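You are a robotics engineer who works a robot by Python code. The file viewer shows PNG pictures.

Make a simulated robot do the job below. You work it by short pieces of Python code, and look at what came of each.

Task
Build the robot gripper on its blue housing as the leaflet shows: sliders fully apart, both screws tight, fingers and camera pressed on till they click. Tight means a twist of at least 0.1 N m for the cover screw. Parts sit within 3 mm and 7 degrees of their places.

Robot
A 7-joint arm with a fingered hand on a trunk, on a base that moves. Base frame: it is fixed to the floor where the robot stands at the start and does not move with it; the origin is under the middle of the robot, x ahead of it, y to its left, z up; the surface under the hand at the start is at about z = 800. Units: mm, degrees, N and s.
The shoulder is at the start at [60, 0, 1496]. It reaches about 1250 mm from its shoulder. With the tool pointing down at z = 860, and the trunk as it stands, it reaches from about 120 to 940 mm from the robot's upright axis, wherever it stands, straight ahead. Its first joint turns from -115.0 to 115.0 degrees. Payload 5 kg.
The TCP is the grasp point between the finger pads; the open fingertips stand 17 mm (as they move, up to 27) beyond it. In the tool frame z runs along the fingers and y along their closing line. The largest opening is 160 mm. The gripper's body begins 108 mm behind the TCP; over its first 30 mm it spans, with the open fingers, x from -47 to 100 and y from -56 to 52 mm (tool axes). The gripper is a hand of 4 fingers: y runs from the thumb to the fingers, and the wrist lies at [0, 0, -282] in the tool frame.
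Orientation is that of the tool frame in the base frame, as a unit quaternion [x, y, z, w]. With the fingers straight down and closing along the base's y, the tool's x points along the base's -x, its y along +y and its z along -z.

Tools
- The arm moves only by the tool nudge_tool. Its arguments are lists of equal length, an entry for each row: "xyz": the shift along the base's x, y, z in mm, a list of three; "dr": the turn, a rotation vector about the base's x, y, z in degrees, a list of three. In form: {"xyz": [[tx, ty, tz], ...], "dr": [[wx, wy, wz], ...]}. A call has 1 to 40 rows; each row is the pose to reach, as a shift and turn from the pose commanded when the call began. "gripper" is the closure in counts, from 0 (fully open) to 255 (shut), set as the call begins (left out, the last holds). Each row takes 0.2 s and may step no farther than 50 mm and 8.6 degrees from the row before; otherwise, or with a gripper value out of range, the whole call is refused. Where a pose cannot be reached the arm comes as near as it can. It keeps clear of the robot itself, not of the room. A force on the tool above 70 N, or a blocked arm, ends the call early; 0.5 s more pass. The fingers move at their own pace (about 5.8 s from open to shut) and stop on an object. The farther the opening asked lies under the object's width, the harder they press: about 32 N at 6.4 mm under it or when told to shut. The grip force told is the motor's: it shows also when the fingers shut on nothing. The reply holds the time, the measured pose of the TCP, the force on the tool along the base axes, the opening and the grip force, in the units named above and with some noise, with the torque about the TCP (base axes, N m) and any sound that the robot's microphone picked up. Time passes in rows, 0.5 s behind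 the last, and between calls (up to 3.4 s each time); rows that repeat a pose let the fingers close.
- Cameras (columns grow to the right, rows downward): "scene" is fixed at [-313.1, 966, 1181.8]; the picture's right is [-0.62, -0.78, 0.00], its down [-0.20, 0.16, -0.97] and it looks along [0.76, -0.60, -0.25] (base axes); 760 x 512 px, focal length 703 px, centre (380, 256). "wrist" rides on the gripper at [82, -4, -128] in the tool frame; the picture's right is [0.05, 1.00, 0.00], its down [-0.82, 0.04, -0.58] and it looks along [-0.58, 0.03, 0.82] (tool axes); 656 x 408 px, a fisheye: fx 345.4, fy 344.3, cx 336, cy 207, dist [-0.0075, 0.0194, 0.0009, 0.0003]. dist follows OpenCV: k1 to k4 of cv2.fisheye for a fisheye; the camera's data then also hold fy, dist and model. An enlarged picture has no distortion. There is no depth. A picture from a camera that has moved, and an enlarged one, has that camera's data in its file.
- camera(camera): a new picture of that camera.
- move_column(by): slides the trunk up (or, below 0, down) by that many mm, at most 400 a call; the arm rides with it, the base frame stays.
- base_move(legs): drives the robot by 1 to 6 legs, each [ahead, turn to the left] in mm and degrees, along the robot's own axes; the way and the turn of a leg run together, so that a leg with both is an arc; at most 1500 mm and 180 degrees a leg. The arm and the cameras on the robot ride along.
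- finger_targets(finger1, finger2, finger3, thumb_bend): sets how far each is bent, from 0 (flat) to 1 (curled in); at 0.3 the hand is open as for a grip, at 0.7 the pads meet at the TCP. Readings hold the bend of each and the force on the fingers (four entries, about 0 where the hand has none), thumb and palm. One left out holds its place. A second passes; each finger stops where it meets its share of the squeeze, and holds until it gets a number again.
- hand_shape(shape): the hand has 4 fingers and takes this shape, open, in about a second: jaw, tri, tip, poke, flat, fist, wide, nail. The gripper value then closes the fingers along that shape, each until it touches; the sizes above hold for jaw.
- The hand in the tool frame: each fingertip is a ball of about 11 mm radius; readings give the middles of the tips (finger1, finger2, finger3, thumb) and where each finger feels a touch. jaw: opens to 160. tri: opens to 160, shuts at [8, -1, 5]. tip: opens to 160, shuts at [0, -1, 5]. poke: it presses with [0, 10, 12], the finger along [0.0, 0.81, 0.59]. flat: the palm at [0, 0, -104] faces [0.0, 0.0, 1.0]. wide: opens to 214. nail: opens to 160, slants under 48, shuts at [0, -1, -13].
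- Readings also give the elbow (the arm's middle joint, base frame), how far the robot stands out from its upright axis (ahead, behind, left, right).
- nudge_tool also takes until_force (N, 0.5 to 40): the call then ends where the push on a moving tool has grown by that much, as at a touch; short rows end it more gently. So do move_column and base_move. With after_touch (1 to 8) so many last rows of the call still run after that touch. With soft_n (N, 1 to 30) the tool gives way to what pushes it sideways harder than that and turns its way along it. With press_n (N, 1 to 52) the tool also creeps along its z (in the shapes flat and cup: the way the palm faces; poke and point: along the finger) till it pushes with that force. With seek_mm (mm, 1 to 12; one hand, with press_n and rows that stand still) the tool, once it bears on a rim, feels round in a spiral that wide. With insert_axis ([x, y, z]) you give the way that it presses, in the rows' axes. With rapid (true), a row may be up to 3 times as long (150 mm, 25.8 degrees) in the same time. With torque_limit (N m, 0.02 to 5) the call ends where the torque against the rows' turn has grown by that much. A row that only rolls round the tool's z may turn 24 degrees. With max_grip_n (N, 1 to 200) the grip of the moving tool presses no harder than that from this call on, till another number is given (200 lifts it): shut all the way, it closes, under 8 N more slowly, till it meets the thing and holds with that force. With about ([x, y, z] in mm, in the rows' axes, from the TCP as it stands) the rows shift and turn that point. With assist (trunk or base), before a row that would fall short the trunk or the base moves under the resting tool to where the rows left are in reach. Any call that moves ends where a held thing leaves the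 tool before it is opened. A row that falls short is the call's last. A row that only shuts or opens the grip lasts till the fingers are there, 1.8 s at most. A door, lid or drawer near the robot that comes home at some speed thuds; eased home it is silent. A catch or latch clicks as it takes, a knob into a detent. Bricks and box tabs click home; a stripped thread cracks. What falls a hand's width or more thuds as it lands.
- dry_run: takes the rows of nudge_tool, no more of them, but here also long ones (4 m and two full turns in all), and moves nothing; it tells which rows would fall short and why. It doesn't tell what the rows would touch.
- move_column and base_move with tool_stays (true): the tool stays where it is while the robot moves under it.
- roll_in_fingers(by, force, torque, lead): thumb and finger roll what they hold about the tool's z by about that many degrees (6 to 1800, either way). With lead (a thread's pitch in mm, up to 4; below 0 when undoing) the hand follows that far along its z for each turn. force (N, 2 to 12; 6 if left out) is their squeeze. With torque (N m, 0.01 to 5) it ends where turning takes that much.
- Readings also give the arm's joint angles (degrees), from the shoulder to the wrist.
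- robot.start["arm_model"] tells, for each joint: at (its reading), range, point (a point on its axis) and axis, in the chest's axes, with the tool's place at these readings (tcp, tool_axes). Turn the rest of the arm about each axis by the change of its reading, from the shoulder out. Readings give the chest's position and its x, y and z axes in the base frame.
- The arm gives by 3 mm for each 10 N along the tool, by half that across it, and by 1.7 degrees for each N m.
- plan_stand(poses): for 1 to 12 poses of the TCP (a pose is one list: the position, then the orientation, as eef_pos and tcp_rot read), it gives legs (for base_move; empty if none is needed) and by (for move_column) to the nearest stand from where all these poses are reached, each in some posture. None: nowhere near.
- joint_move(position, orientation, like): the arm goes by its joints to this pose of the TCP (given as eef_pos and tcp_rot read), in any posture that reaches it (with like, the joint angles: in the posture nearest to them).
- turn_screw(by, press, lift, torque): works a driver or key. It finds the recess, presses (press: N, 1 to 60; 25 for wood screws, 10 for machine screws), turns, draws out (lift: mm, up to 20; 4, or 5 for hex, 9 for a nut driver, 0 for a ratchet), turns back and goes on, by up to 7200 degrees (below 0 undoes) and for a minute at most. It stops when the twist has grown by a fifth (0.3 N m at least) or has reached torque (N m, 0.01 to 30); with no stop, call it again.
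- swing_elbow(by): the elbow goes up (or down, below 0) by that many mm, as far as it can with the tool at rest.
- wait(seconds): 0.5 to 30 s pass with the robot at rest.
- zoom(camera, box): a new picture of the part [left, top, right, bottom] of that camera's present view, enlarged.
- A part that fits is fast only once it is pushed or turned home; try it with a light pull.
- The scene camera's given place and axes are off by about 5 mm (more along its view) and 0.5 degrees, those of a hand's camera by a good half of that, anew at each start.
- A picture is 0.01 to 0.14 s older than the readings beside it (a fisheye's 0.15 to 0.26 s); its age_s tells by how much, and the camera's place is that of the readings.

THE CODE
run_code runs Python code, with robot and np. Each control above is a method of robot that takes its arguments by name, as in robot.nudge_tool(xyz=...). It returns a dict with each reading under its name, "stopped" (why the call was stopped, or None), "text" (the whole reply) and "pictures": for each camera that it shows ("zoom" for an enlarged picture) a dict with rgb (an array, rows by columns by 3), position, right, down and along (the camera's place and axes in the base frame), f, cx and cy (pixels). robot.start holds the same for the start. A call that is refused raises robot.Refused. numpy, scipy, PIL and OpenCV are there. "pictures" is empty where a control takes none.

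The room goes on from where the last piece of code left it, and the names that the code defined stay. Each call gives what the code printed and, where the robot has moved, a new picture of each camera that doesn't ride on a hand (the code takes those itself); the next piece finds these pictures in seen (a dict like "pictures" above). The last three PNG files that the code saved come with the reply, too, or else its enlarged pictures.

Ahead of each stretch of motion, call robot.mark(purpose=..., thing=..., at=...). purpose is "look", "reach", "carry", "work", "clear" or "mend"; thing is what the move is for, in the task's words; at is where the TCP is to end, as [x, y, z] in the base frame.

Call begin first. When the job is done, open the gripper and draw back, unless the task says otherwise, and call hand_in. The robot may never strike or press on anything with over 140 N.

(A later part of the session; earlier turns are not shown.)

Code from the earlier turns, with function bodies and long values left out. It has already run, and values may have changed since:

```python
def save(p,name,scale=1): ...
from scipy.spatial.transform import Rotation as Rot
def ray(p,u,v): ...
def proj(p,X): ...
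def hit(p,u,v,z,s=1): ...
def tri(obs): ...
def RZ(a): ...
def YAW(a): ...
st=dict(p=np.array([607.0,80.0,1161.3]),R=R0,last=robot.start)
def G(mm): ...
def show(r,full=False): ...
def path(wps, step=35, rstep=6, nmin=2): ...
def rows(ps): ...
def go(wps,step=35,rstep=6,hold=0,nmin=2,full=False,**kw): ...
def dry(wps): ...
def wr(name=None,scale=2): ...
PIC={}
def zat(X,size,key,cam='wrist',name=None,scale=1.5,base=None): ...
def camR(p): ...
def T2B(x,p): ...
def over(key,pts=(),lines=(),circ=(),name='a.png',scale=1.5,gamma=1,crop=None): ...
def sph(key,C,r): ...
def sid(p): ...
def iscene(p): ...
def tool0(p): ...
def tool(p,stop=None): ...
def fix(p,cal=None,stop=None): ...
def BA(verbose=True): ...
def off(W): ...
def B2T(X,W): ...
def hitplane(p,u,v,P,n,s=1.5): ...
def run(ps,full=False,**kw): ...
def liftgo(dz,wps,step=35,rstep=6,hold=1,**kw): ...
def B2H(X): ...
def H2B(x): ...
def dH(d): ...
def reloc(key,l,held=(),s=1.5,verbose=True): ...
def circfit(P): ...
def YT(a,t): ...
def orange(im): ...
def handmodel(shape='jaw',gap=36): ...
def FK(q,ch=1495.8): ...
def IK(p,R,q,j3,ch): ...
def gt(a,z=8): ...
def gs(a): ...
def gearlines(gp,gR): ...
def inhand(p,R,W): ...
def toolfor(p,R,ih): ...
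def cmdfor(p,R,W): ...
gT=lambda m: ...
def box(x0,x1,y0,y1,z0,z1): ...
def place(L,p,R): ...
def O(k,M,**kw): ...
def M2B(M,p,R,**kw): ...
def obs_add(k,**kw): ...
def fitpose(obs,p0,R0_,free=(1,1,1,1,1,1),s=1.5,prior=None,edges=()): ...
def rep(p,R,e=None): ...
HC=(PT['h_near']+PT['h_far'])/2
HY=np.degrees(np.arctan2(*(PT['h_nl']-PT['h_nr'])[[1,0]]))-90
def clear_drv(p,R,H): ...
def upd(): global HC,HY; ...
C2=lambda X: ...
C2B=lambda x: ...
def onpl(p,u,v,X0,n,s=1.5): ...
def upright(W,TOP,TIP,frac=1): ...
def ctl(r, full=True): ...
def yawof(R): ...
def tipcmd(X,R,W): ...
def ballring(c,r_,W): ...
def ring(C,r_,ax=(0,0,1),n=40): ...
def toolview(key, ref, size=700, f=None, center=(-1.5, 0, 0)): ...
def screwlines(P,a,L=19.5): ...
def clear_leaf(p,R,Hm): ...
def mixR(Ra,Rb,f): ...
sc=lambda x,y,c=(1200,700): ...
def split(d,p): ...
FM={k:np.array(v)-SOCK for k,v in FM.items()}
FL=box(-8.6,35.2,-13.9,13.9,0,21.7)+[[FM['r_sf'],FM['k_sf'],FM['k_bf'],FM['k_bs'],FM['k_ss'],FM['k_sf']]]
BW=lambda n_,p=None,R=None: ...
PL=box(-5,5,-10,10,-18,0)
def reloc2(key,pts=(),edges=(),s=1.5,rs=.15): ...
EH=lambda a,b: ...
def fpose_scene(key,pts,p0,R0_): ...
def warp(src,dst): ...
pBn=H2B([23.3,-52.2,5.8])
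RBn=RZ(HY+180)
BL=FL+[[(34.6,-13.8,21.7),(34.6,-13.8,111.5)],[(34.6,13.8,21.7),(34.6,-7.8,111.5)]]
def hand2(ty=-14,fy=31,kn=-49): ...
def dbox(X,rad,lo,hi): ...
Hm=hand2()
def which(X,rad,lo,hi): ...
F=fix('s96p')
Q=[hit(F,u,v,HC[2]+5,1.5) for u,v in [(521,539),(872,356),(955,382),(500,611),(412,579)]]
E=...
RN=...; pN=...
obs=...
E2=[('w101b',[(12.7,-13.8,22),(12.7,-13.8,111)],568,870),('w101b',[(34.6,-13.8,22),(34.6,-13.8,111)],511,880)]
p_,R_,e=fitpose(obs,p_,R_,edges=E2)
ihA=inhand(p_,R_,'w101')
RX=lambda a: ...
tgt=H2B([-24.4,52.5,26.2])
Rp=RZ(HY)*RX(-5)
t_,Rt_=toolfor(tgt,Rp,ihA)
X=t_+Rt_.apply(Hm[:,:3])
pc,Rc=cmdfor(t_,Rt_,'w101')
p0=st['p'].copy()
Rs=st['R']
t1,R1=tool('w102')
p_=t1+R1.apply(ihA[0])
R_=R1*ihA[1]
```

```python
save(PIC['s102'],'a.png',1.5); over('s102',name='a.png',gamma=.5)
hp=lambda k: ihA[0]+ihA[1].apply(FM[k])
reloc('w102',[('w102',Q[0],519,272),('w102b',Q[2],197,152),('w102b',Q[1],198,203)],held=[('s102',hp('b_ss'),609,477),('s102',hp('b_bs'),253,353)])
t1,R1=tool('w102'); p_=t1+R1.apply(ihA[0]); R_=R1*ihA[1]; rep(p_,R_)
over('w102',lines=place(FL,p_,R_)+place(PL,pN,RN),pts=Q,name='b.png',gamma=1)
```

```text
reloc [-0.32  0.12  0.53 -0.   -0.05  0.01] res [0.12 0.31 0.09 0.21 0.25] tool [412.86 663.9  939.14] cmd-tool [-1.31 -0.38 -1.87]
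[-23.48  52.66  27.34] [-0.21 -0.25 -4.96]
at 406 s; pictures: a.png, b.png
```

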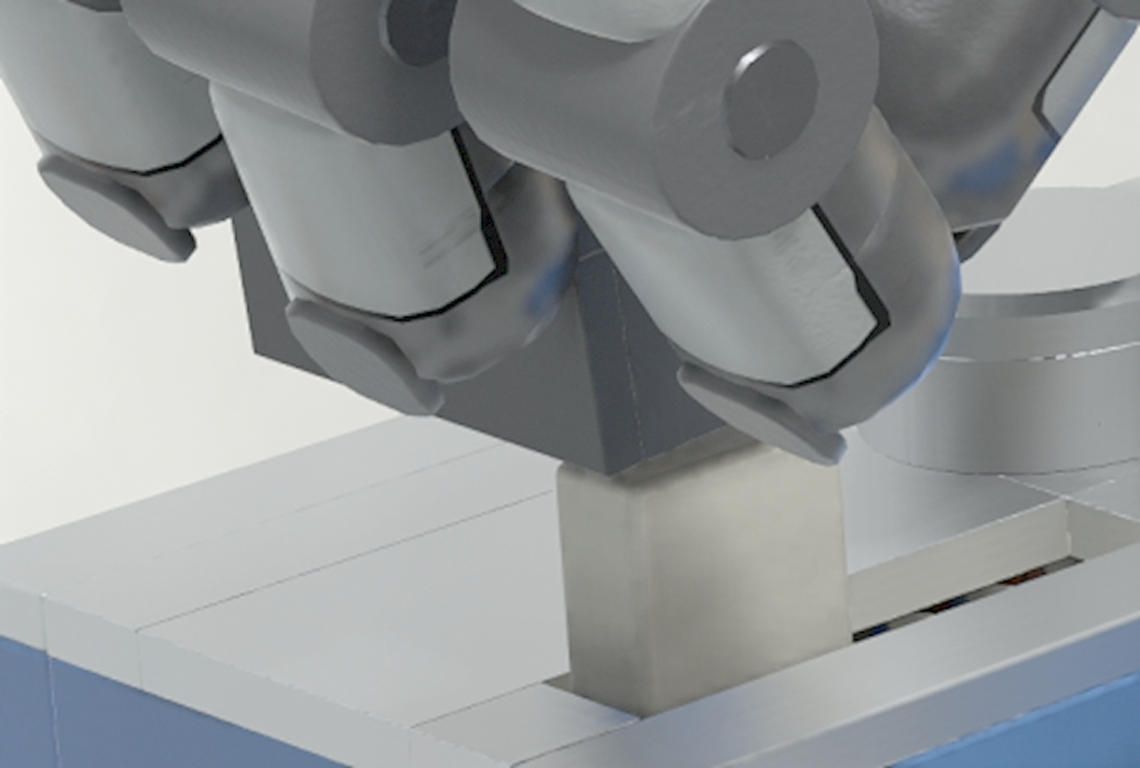

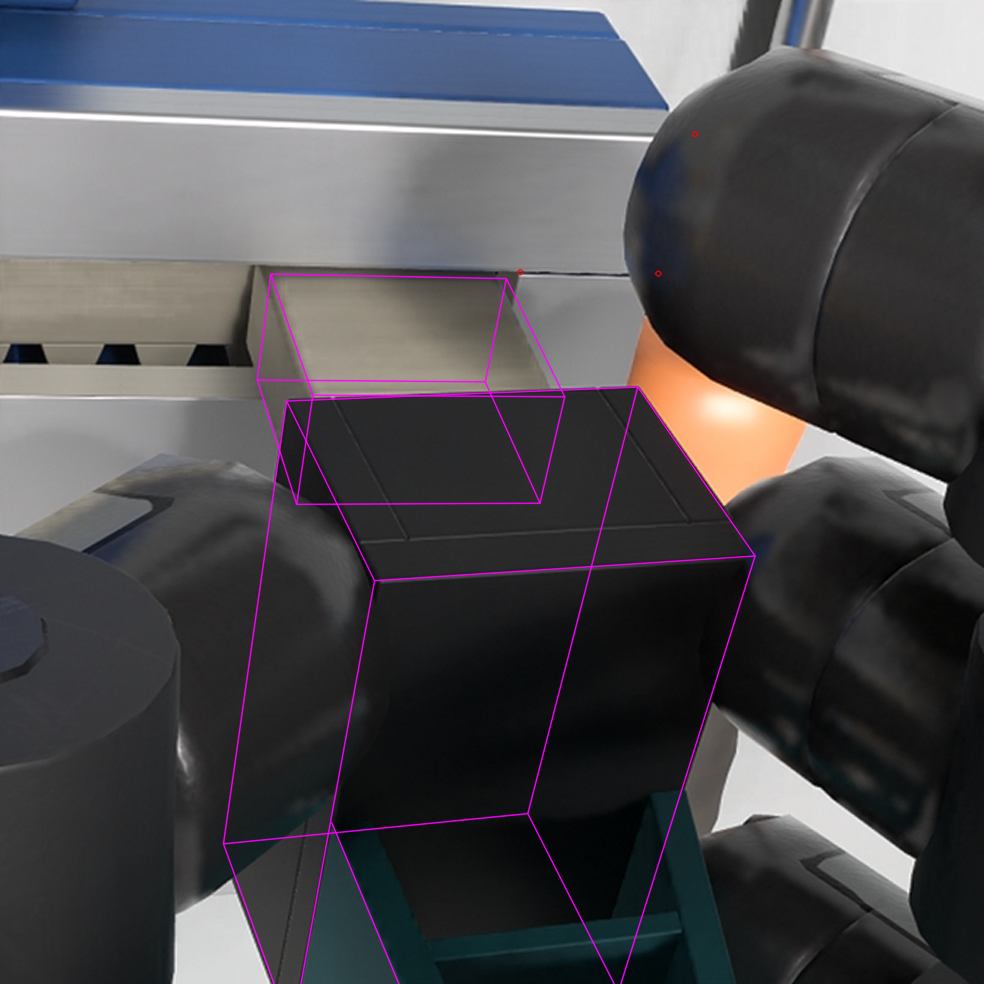

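```python
p0=st['p'].copy(); Rs=st['R']; Hv=lambda *a: RZ(HY).apply(a)
r=run([(p0+Hv(-.7,-.25,-z),Rs) for z in (1,2.2,3.4,4.4,5.4,6.4,7.6,9,10.5,10.5,10.5,10.5)],until_force=3,full=True)
def look(n):
    global p_,R_
    zat(H2B([-18,52,20]),90,'s%d'%n,'scene'); zat(H2B([-23,52,25]),70,'w%d'%n,'wrist'); zat(T2B([-15,15,-35],'w%d'%n),125,'w%db'%n,'wrist')
    t1,R1=tool('w%d'%n); p_=t1+R1.apply(ihA[0]); R_=R1*ihA[1]; rep(p_,R_)
    over('s%d'%n,lines=place(FL,p_,R_),name='a.png',gamma=.6)
    over('w%d'%n,lines=place(FL,p_,R_),pts=Q,name='b.png',gamma=.7)
    over('w%db'%n,lines=place(BL,p_,R_),name='c.png',gamma=.6)
look(103)
```

```text
t 408.8 cmd [410.94 663.1  926.77] meas [411.7, 662.6, 928.2] rerr [-0.14  0.14 -0.34] F [0.0, 0.1, -0.2] T [-0.01, 0.01, 0.01] gap 31.7 grip 21.2 stop None
   {'mean force': [0.19, 0.09, -0.47], 'touch': [None, [-0.4, 30.5, 9.7], [-29.5, 27.4, 7.8], [-1.5, 2.4, 3.3]], "joints allow a turn about the tool's z of": [280.0, -180.0]}
time: 408.8
eef_pos: [411.7, 662.6, 928.2]
tcp_rot: [-0.164, 0.98, 0.11, 0.038]
wrist_force: [0.0, 0.1, -0.2]
mean force: [0.19, 0.09, -0.47]
torque: [-0.01, 0.01, 0.01]
finger_gap: 31.7
grasp_force: 21.2
shape: fingers
bend: [0.61, 0.56, 0.57, 0.73]
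finger forces: [0.0, 16.7, 4.7, 0.0, 21.2, 0.0]
fingertips: [[29.7, 29.8, 6.0], [0.0, 37.1, 11.1], [-30.5, 37.8, 8.4], [0.0, -5.2, 1.4]]
touch: [-, [-0.4, 30.5, 9.7], [-29.5, 27.4, 7.8], [-1.5, 2.4, 3.3]]
joint angles: [-47.5, 57.5, 17.6, 96.7, -32.5, 17.2, -23.0]
elbow: [349.1, 337.6, 1578.7]
joints allow a turn about the tool's z of: [280.0, -180.0]
trunk travel left (down, up): [-701.0, 289.0]
robot x, y, heading: [0.7, -1.3, -0.1]
stands out: [461.0, 310.0, 738.0, 350.0]
chest position: [0.4, 0.8, 1347.2]
chest axes: [[1.0, 0.0, -0.0001], [0.0, 1.0, -0.0004], [0.0001, 0.0004, 1.0]]
[-23.73  52.42  15.99] [-0.13 -0.06 -5.04]
at 409 s; pictures: scene, a.png, b.png, c.png
```

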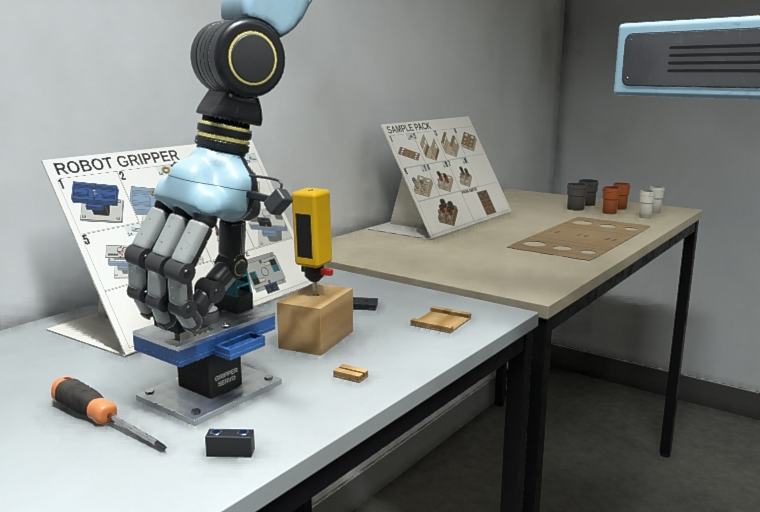

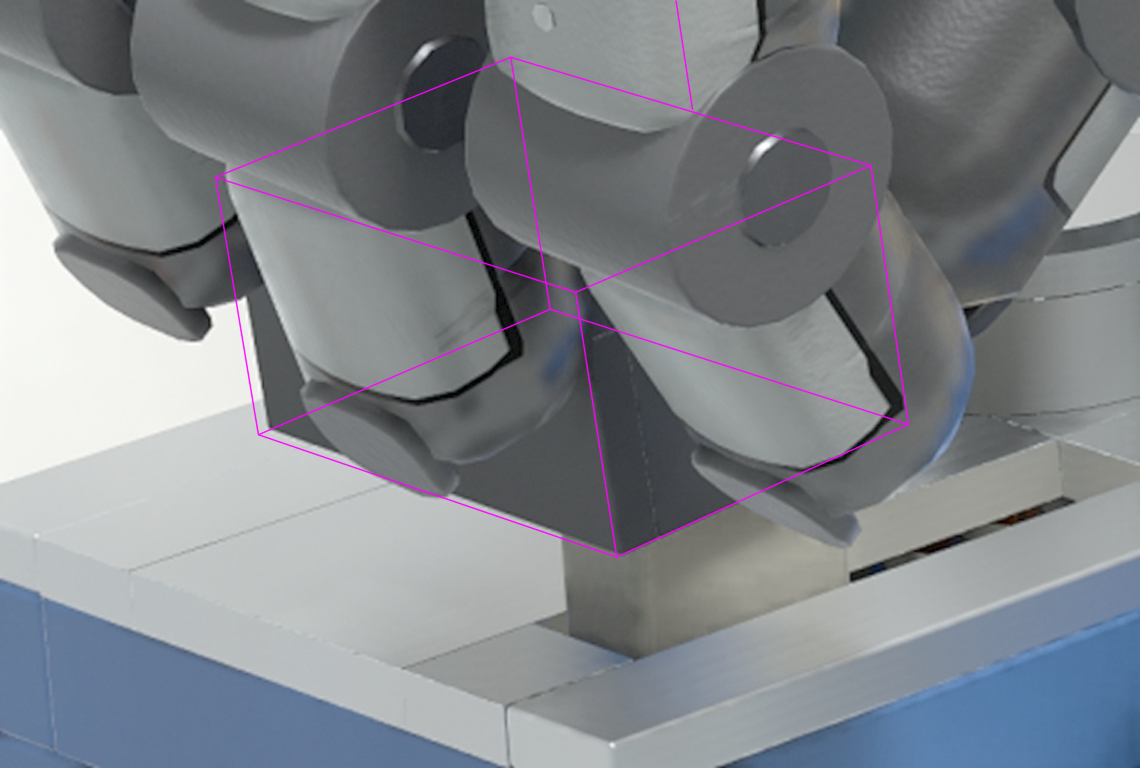

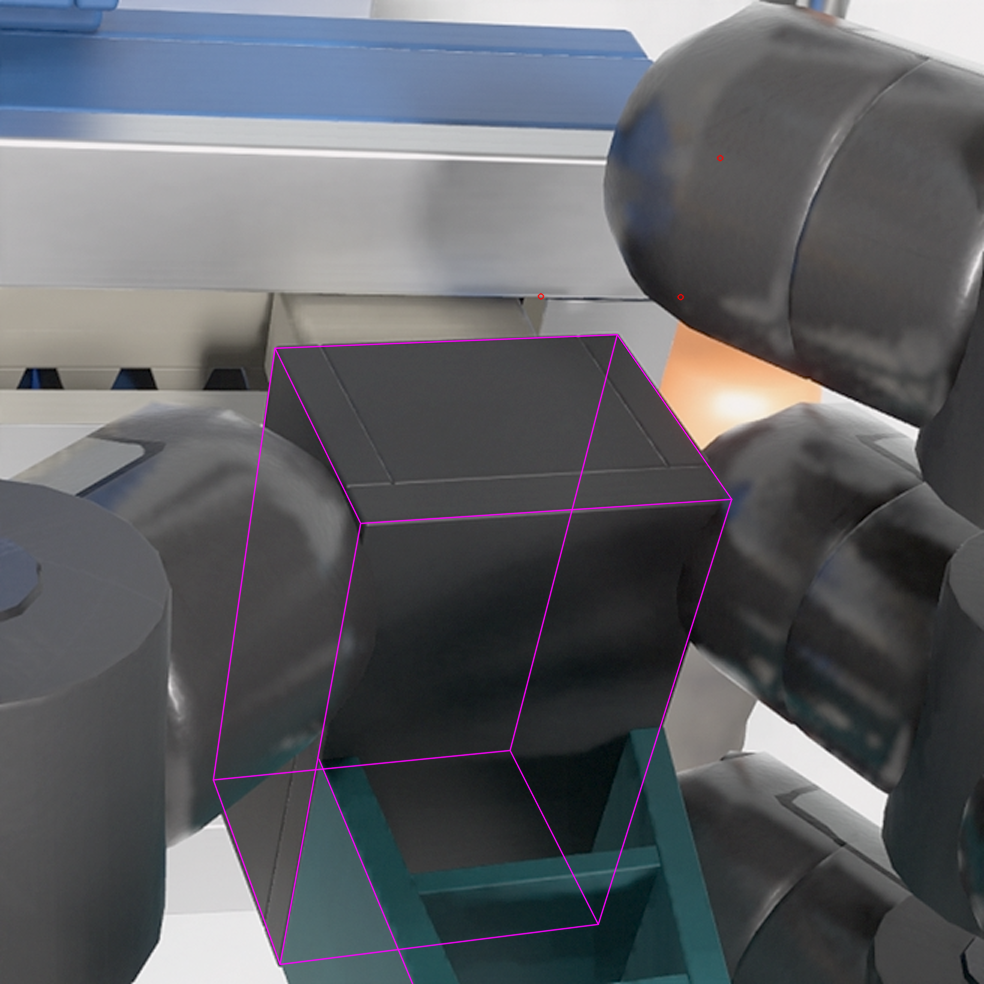

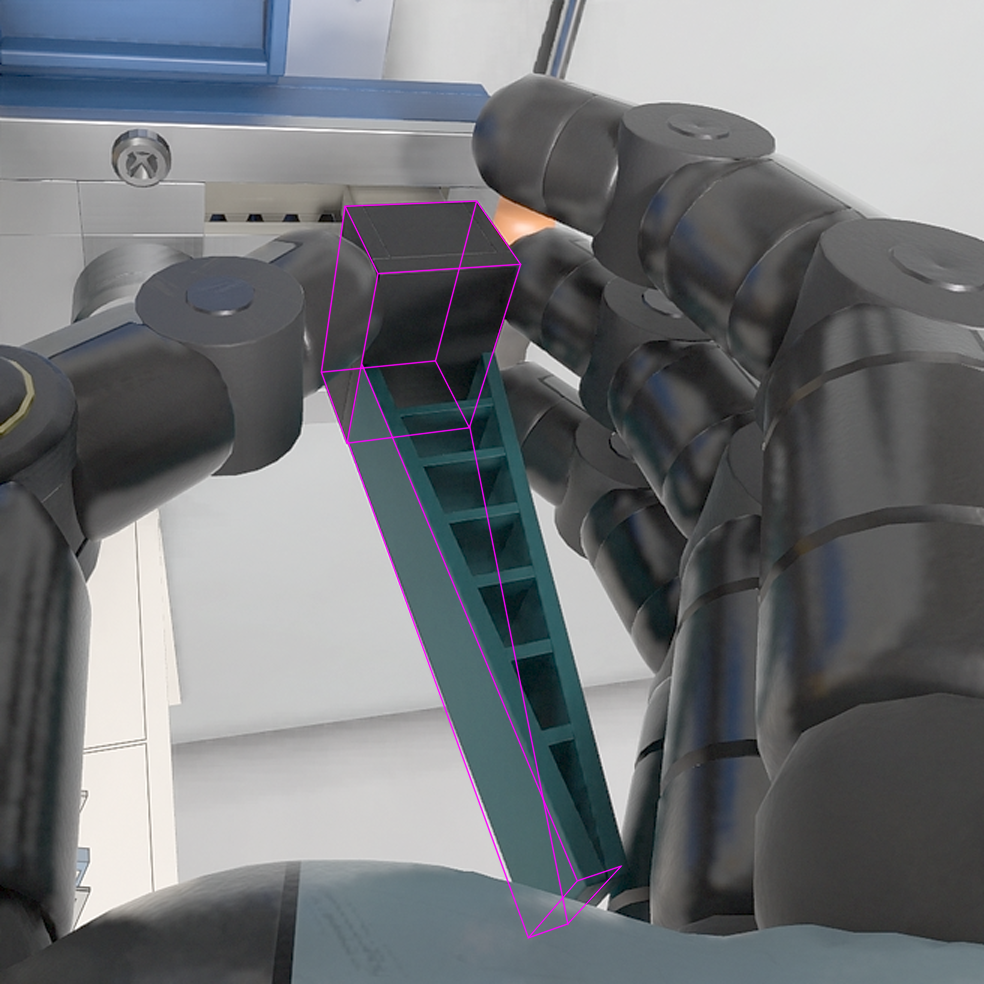

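```python
p0=st['p'].copy()
ps=[(p0+Hv(0,-1.2*min(z/8,1),-z),Rs) for z in (1.2,2.6,4,5.4,6.6,7.8,8.8,9.8,10.8,10.8,10.8,10.8)]
r=run(ps,until_force=6,full=True)
look(104)
```

```text
t 411.9 cmd [408.6 663.2 918.8] meas [408.6, 663.2, 918.8] rerr [ 0.09  0.21 -0.56] F [-0.3, 3.0, 0.6] T [-0.04, 0.0, 0.0] gap 37.8 grip 11.9 stop stopped in row 12: the force on the tool changed by as much as was asked; the commanded pose now lies on the row's line, as far along as the tool got
   {'mean force': [0.11, 2.29, 3.12], 'touch': [None, [-0.1, 24.1, 8.1], [-30.4, 22.0, 9.1], [-1.3, -3.8, 5.5]], "joints allow a turn about the tool's z of": [280.0, -180.0], 'heard': 'snap', 'stopped in row 12': "the force on the tool changed by as much as was asked; the commanded pose now lies on the row's line, as far along as the tool got"}
time: 411.9
eef_pos: [408.6, 663.2, 918.8]
tcp_rot: [-0.162, 0.98, 0.112, 0.038]
wrist_force: [-0.3, 3.0, 0.6]
mean force: [0.11, 2.29, 3.12]
torque: [-0.04, 0.0, 0.0]
finger_gap: 37.8
grasp_force: 11.9
shape: fingers
bend: [0.61, 0.59, 0.59, 0.7]
finger forces: [0.0, 12.5, 1.2, 0.0, 10.7, 0.0]
fingertips: [[29.7, 29.8, 6.0], [0.0, 29.7, 10.2], [-29.9, 30.6, 7.2], [0.2, -14.2, 3.9]]
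touch: [-, [-0.1, 24.1, 8.1], [-30.4, 22.0, 9.1], [-1.3, -3.8, 5.5]]
joint angles: [-48.1, 58.2, 17.0, 96.6, -32.6, 16.3, -22.7]
elbow: [350.3, 342.1, 1576.9]
joints allow a turn about the tool's z of: [280.0, -180.0]
trunk travel left (down, up): [-701.0, 289.0]
robot x, y, heading: [0.7, -1.3, -0.1]
stands out: [459.0, 310.0, 738.0, 350.0]
chest position: [0.2, 0.9, 1347.2]
chest axes: [[1.0, 0.0, 0.0], [0.0, 1.0, -0.0005], [0.0, 0.0005, 1.0]]
heard: snap
stopped in row 12: the force on the tool changed by as much as was asked; the commanded pose now lies on the row's line, as far along as the tool got
[-24.64  53.86   7.67] [-0.16 -0.18 -4.95]
at 412 s; pictures: scene, a.png, b.png, c.png
```

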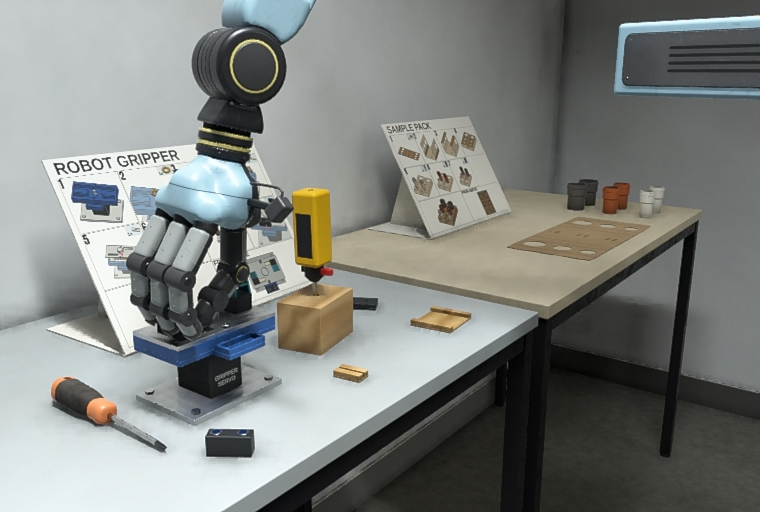

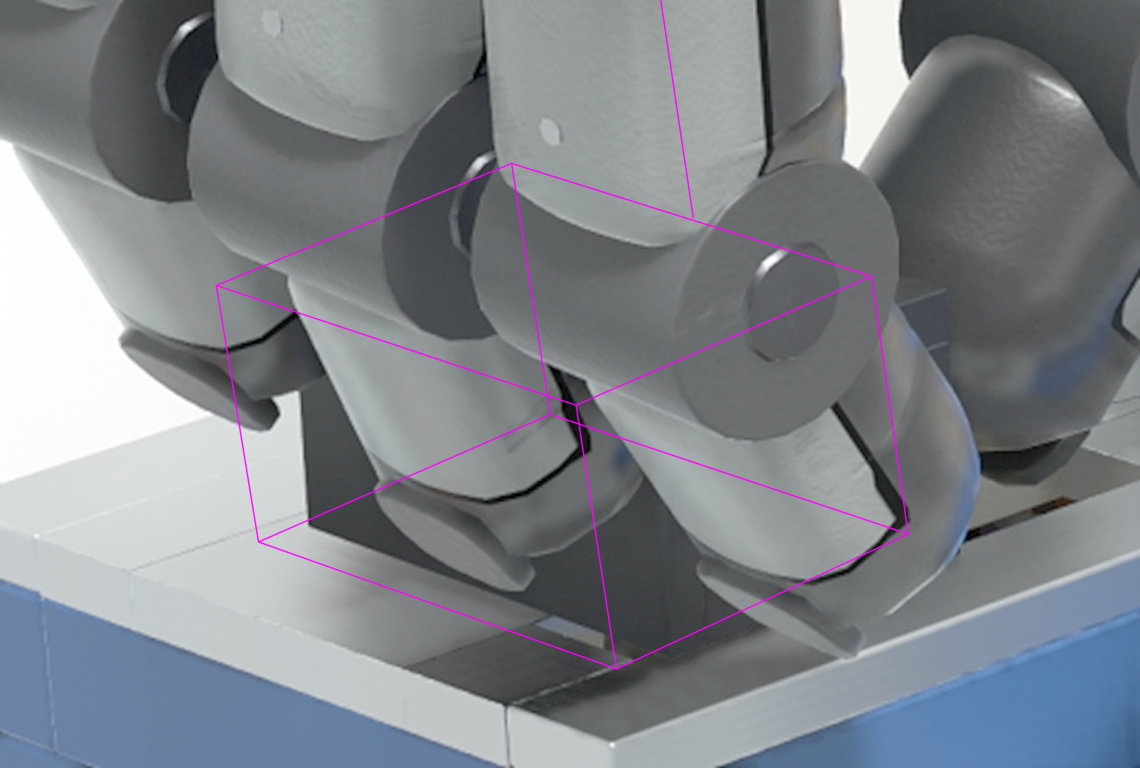

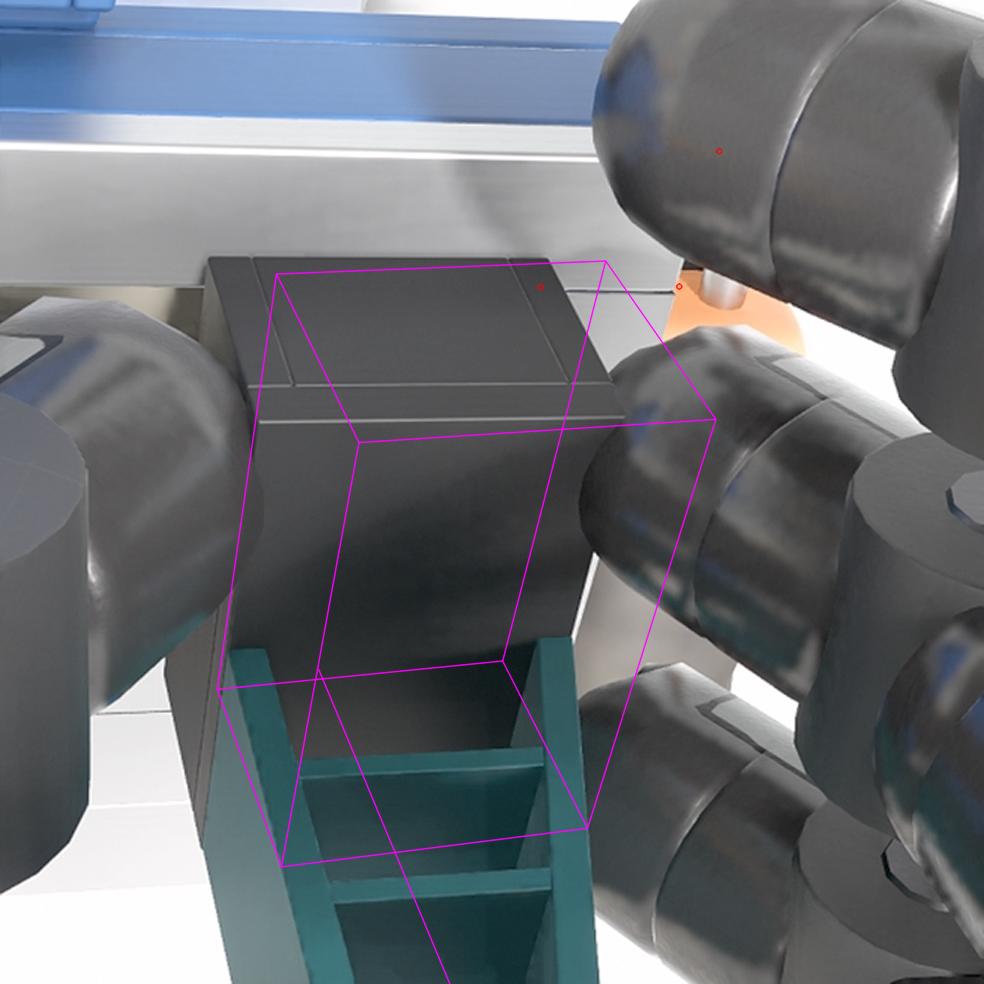

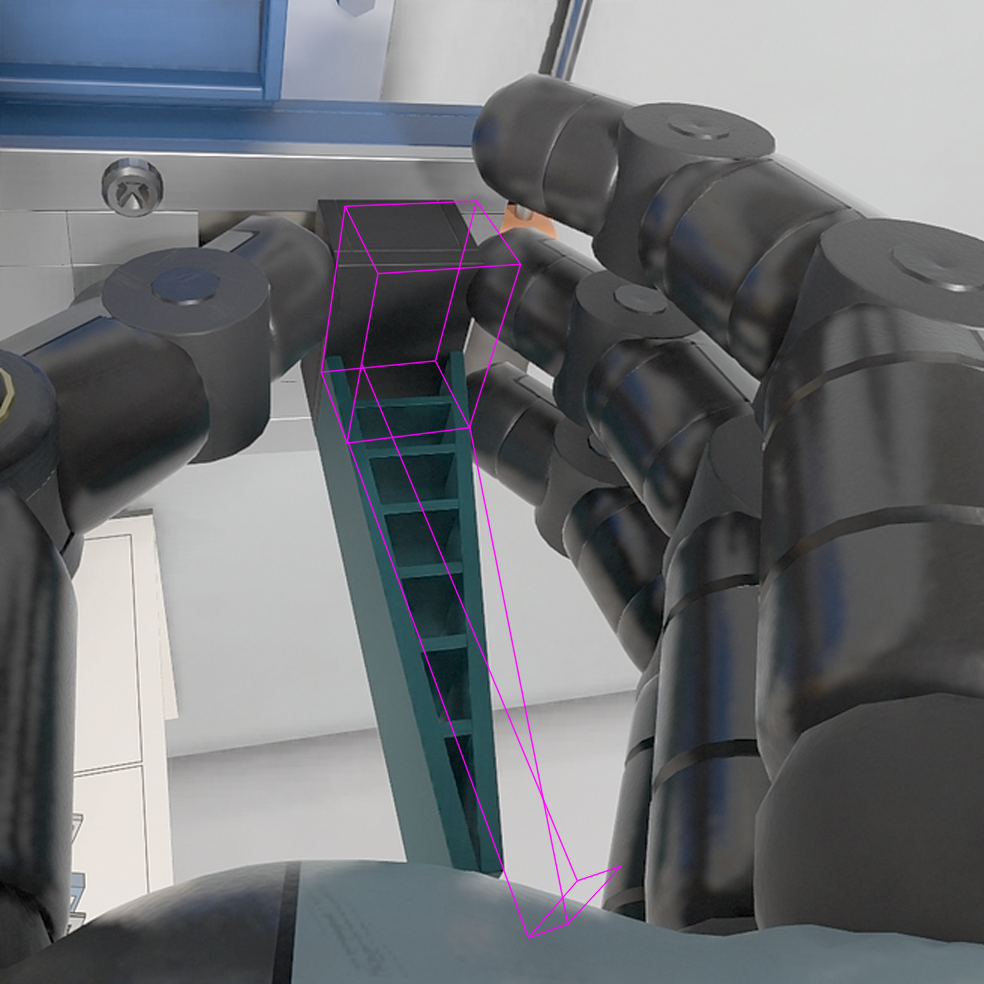

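```python
reloc2('w104',pts=[('w104',Q[4],673,292),('w104b',Q[2],197,212),('w104b',H2B([-50.05,24.4,-5.9]),262,66)][:2]+[('w104b',B,u,v) for B,u,v in [(hit(fix('w101'),101,401,HC[2]+5,1.5),66,211),(hit(fix('w101'),106,476,HC[2]+5,1.5),71,266)]])
obs=O('w104',FM,b_sf=(209,257),b_ss=(548,259),t_ss=(624,418),t_sf=(259,422),m_sf=(248,387),m_ss=(611,383))+O('s104',FM,b_ss=(632,660),b_bs=(308,525),t_sf=(947,289),m_sf=(949,340))
E2=[('w104b',[(12.7,-13.8,22),(12.7,-13.8,111)],453,866),('w104b',[(34.6,-13.8,22),(34.6,-13.8,111)],407,860)]
p_,R_,e=fitpose(obs,p_,R_,edges=E2); rep(p_,R_,e)
zat(T2B([0,-60,-45],'w104'),90,'w104t','wrist',name='b.png')
over('s104',lines=place(FL,p_,R_),name='a.png',gamma=.6)
zat(H2B([0,-20,50]),170,'s104h','scene')
over('s104h',lines=place(BL,pBn,RBn),name='c.png',gamma=.6)
for t in r['touch']:
    if t: print('touch',R_.inv().apply(T2B(t,'w104')-p_))
```

```text
reloc [-0.96 -0.26  0.72  0.01  0.02 -0.03] res [0.05 0.11 0.11 0.17] [] cmd-tool [-1.92 -1.3  -1.4 ]
[-24.31  49.46   5.89] [-0.84 -1.23  0.06] [ 0.25  0.59  0.4   0.2   0.22  0.29  1.97  0.25  0.57  0.65  0.2  -0.31]
touch [-3.08 13.77 21.52]
touch [27.28 14.03 22.87]
touch [  0.34 -13.89  18.43]
at 412 s; pictures: b.png, a.png, c.png
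```

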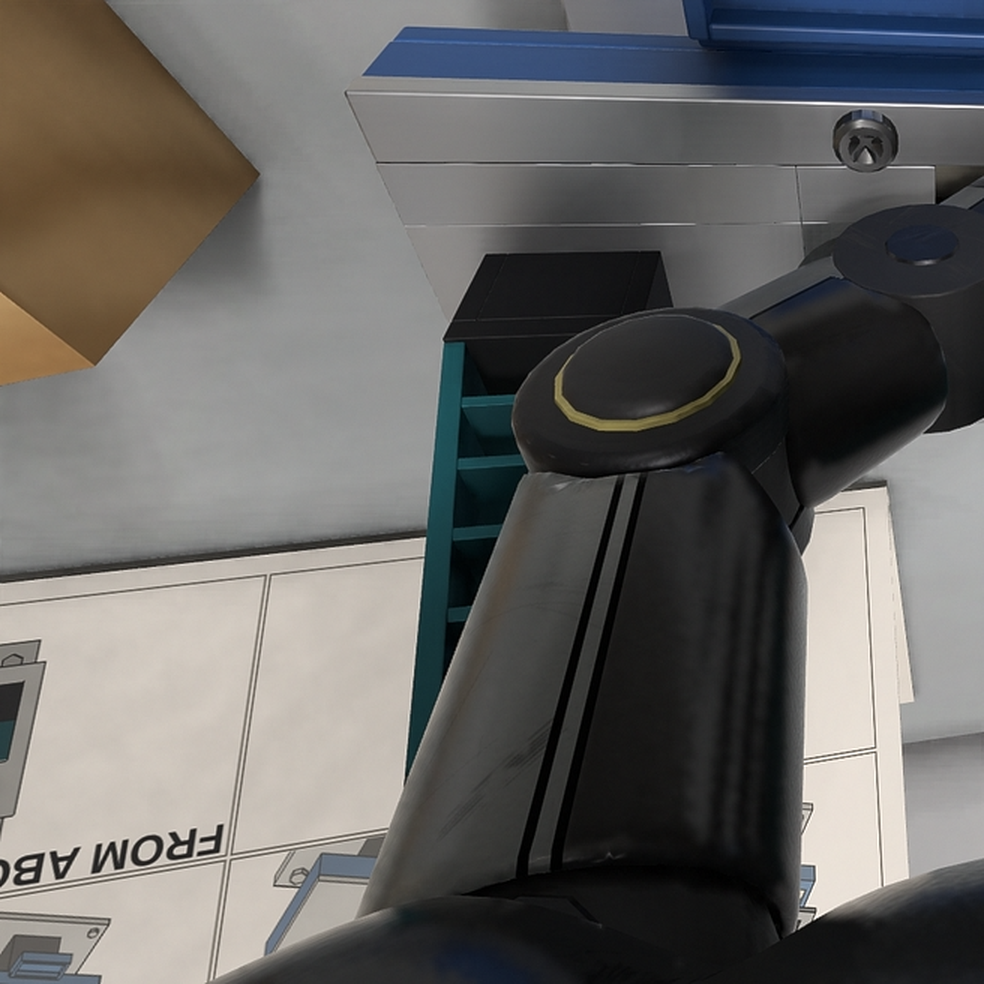

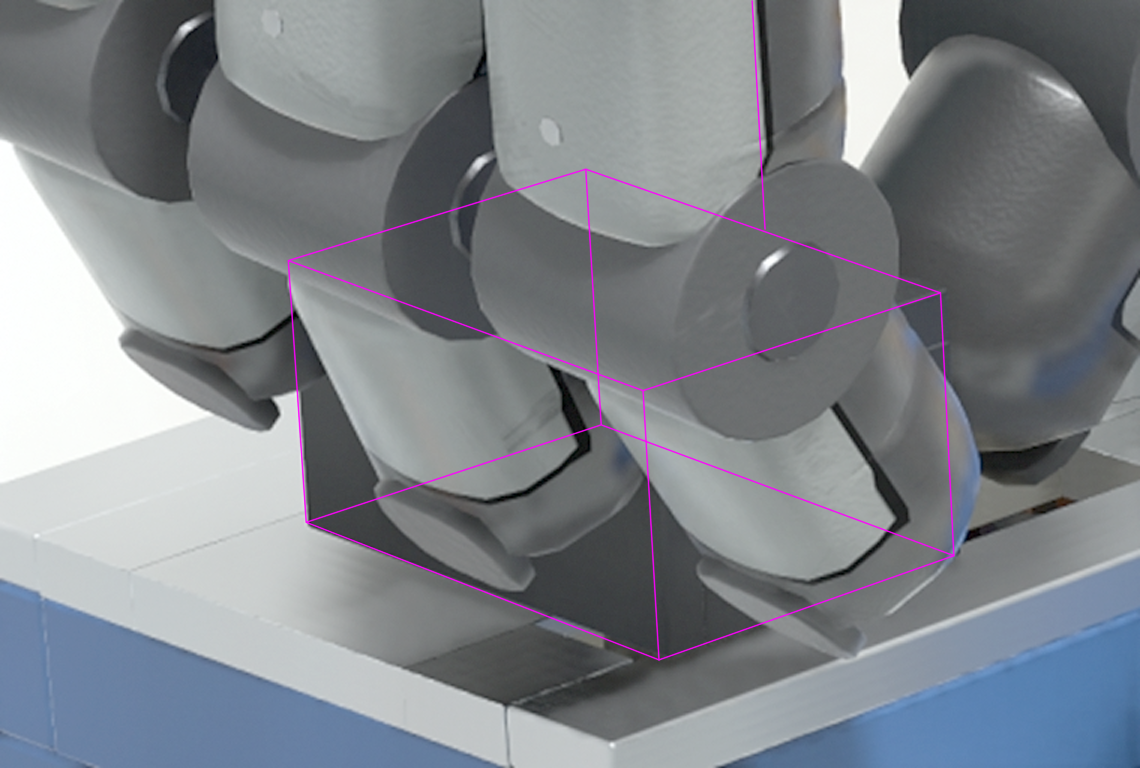

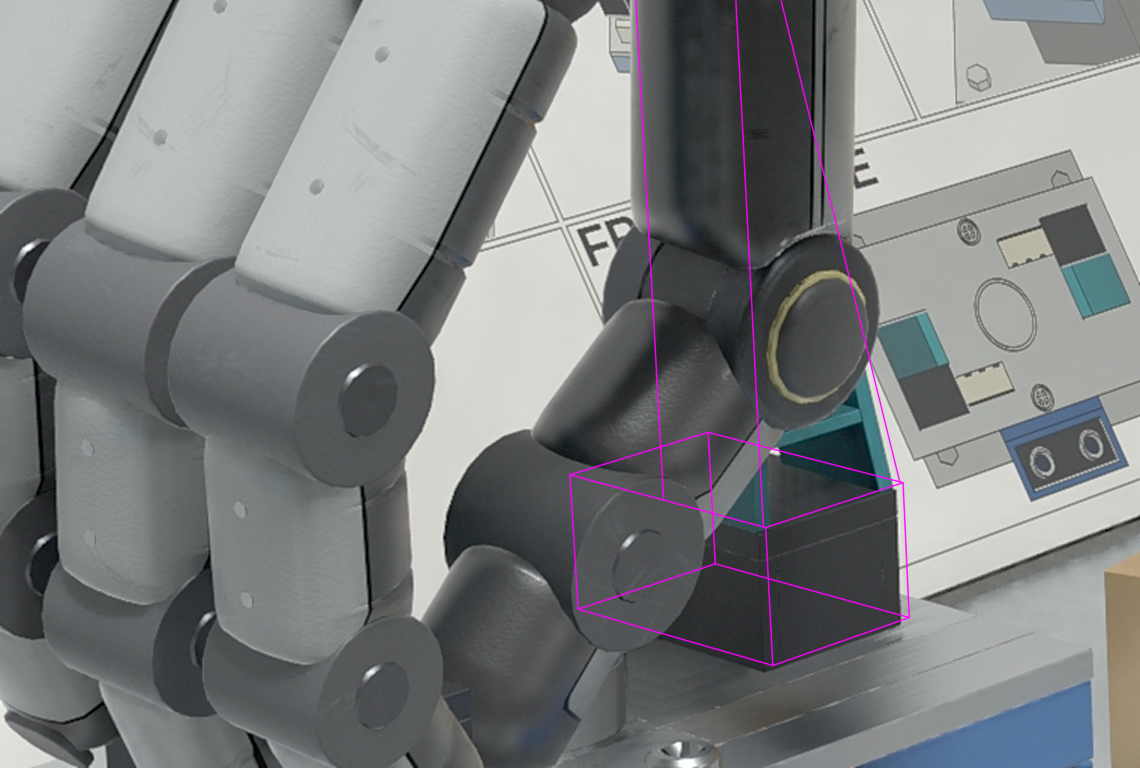

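```python
st['p']=np.r_[ps[-1][0][:2],917.6]; p0=st['p'].copy(); Rs=st['R']
eu=Hv(1,0,0); piv=p0+Rs.apply([0,24,8])
def rolled(a,d):
    Rr=Rot.from_rotvec(eu*a,degrees=True); return (piv+Rr.apply(p0-piv)+d,Rr*Rs)
ps=[rolled(-.4,Hv(0,1.2,.5)),rolled(-1,Hv(0,2.6,1)),rolled(-1.6,Hv(0,3.8,1.4)),rolled(-2.2,Hv(0,4.4,2)),rolled(-2.7,Hv(0,4.4,2.8))]+[rolled(-3,Hv(0,4.4,3.4))]*4
robot.mark(purpose='work',thing='left finger: slide fully out and pull lightly',at=list(map(float,ps[-1][0])))
r=run(ps,full=True)
def look2(n,pp=H2B([-24.3,52.3,5.8])):
    zat(H2B([-18,52,20]),90,'s%d'%n,'scene'); zat(H2B([-23,52,25]),70,'w%d'%n,'wrist'); zat(H2B([0,-20,50]),170,'s%dh'%n,'scene')
    over('s%d'%n,lines=place(FL,pp,RZ(HY)),name='a.png',gamma=.6)
    over('w%d'%n,lines=place(FL,pp,RZ(HY)),pts=Q,name='b.png',gamma=.7)
    over('s%dh'%n,lines=place(BL,pBn,RBn),name='c.png',gamma=.6)
look2(105)
```

```text
t 413.9 cmd [410.06 666.36 922.31] meas [409.1, 664.5, 920.9] rerr [ 0.15  0.47 -0.38] F [3.3, -4.3, -6.2] T [0.04, -0.01, 0.0] gap 34.1 grip 19.1 stop None
   {'mean force': [3.19, -3.07, -6.42], 'touch': [None, [-0.6, 27.0, 8.7], [-30.2, 25.2, 8.1], [-0.9, -0.3, 4.1]], "joints allow a turn about the tool's z of": [270.0, -170.0]}
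time: 413.9
eef_pos: [409.1, 664.5, 920.9]
tcp_rot: [-0.165, 0.982, 0.087, 0.038]
wrist_force: [3.3, -4.3, -6.2]
mean force: [3.19, -3.07, -6.42]
torque: [0.04, -0.01, 0.0]
finger_gap: 34.1
grasp_force: 19.1
shape: fingers
bend: [0.61, 0.57, 0.58, 0.71]
finger forces: [0.0, 14.4, 2.8, 0.0, 21.2, 0.0]
fingertips: [[29.7, 29.8, 6.0], [0.3, 34.9, 11.3], [-31.2, 33.8, 7.7], [0.0, -9.6, 2.3]]
touch: [-, [-0.6, 27.0, 8.7], [-30.2, 25.2, 8.1], [-0.9, -0.3, 4.1]]
joint angles: [-49.3, 58.4, 16.6, 94.8, -32.3, 20.2, -22.4]
elbow: [343.5, 346.2, 1574.2]
joints allow a turn about the tool's z of: [270.0, -170.0]
trunk travel left (down, up): [-701.0, 289.0]
robot x, y, heading: [0.7, -1.3, -0.1]
stands out: [458.0, 310.0, 743.0, 350.0]
chest position: [0.7, 0.8, 1347.2]
chest axes: [[1.0, 0.0, -0.0004], [0.0, 1.0, -0.0005], [0.0004, 0.0005, 1.0]]
at 414 s; pictures: scene, a.png, b.png, c.png
```

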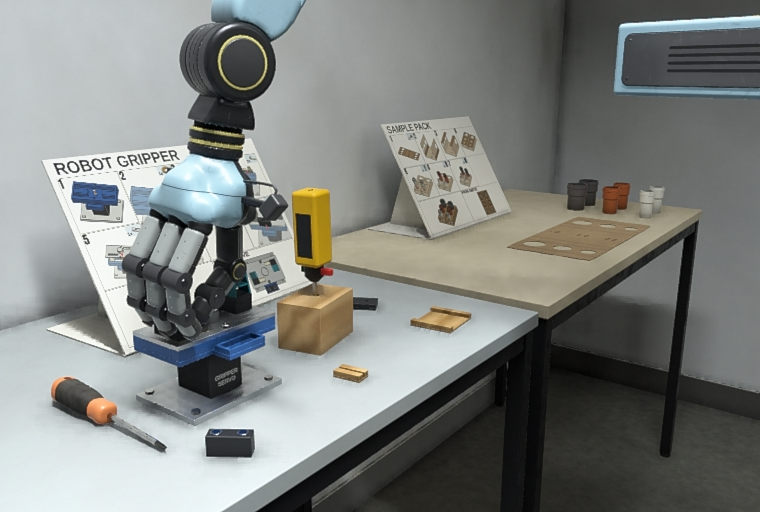

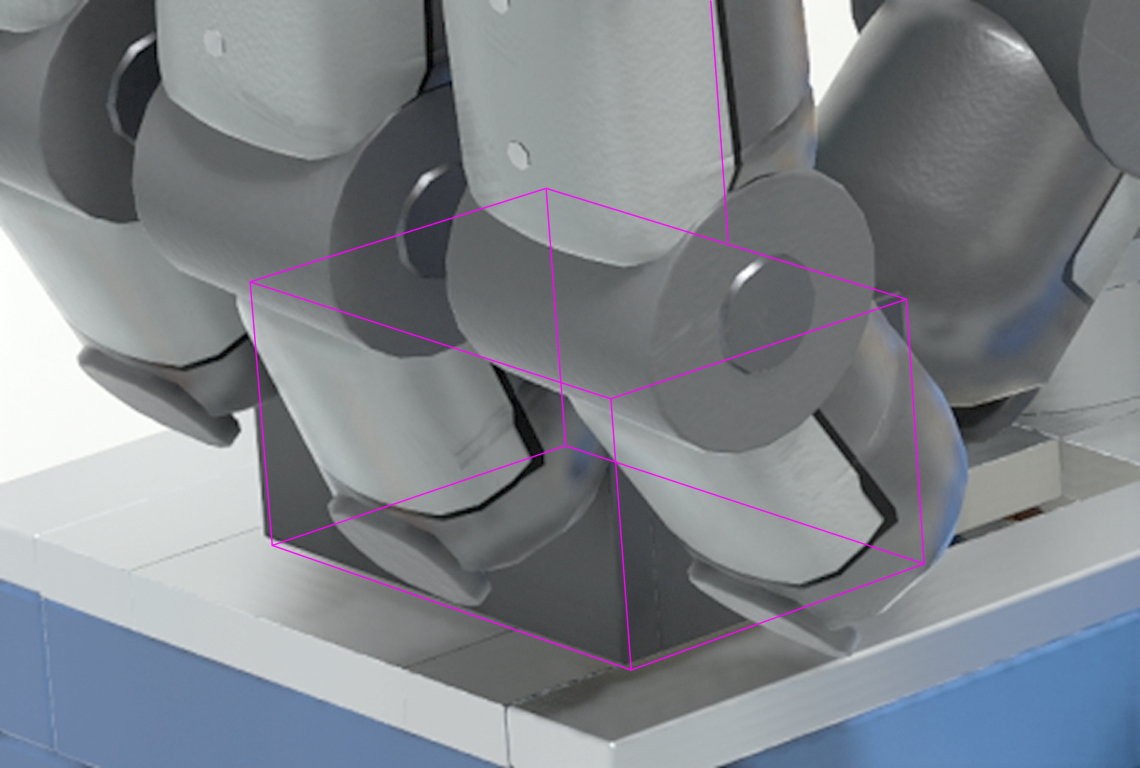

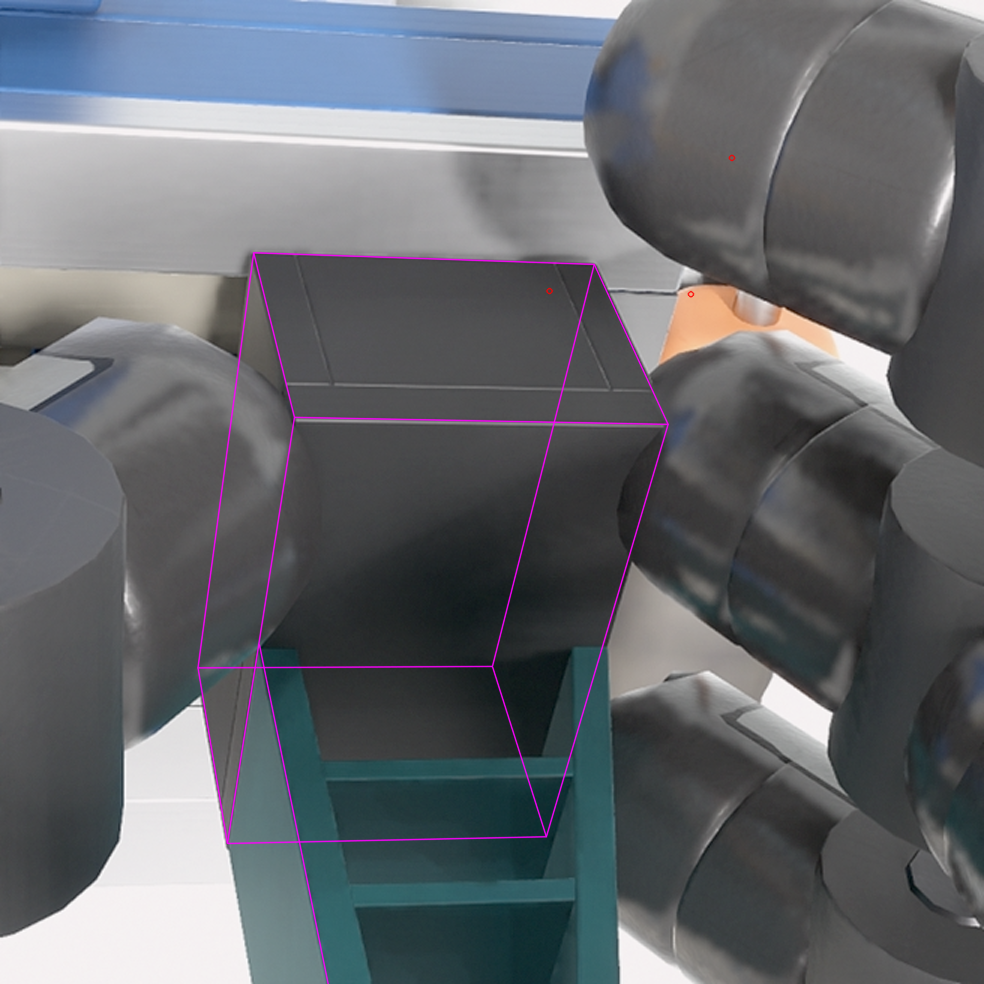

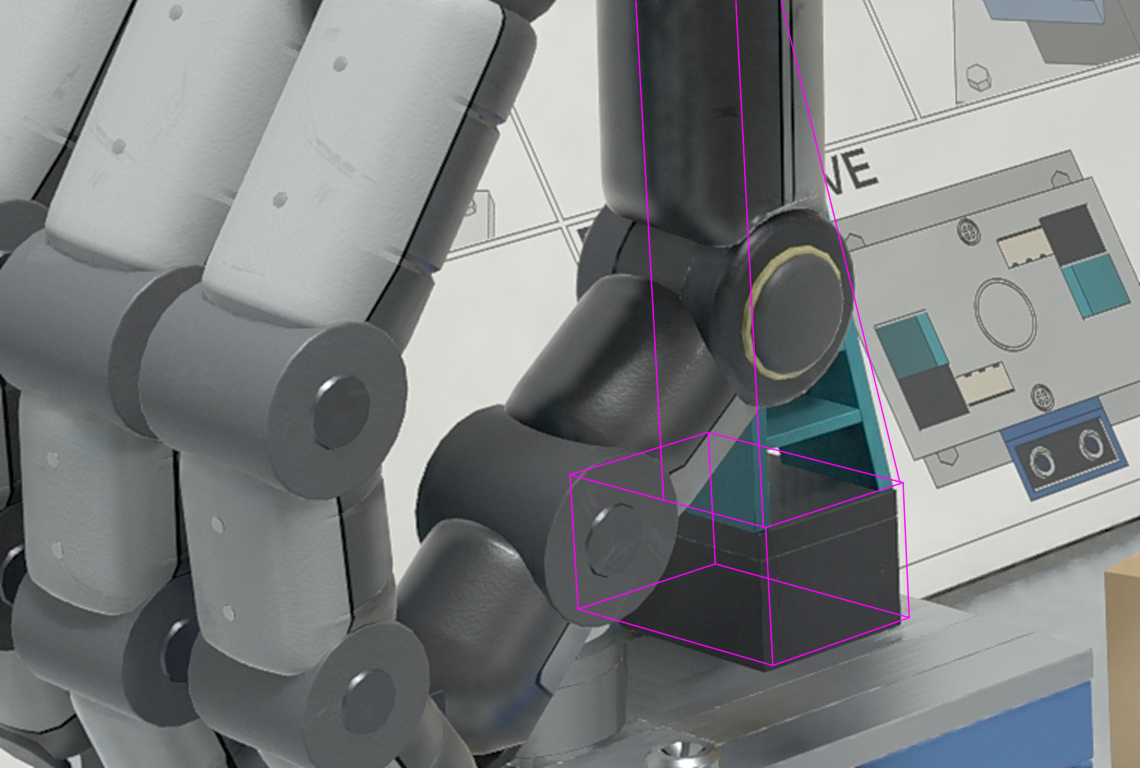

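```python
zat(T2B([0,-60,-45],'w105'),90,'w105t','wrist',name='b.png')
zat(H2B([10,-52,20]),110,'s105f','scene'); over('s105f',lines=place(FL,H2B([23.3,-51.7,5.5]),RZ(HY+180)),name='a.png',gamma=.6)
```

```text
at 414 s; pictures: b.png, a.png
```

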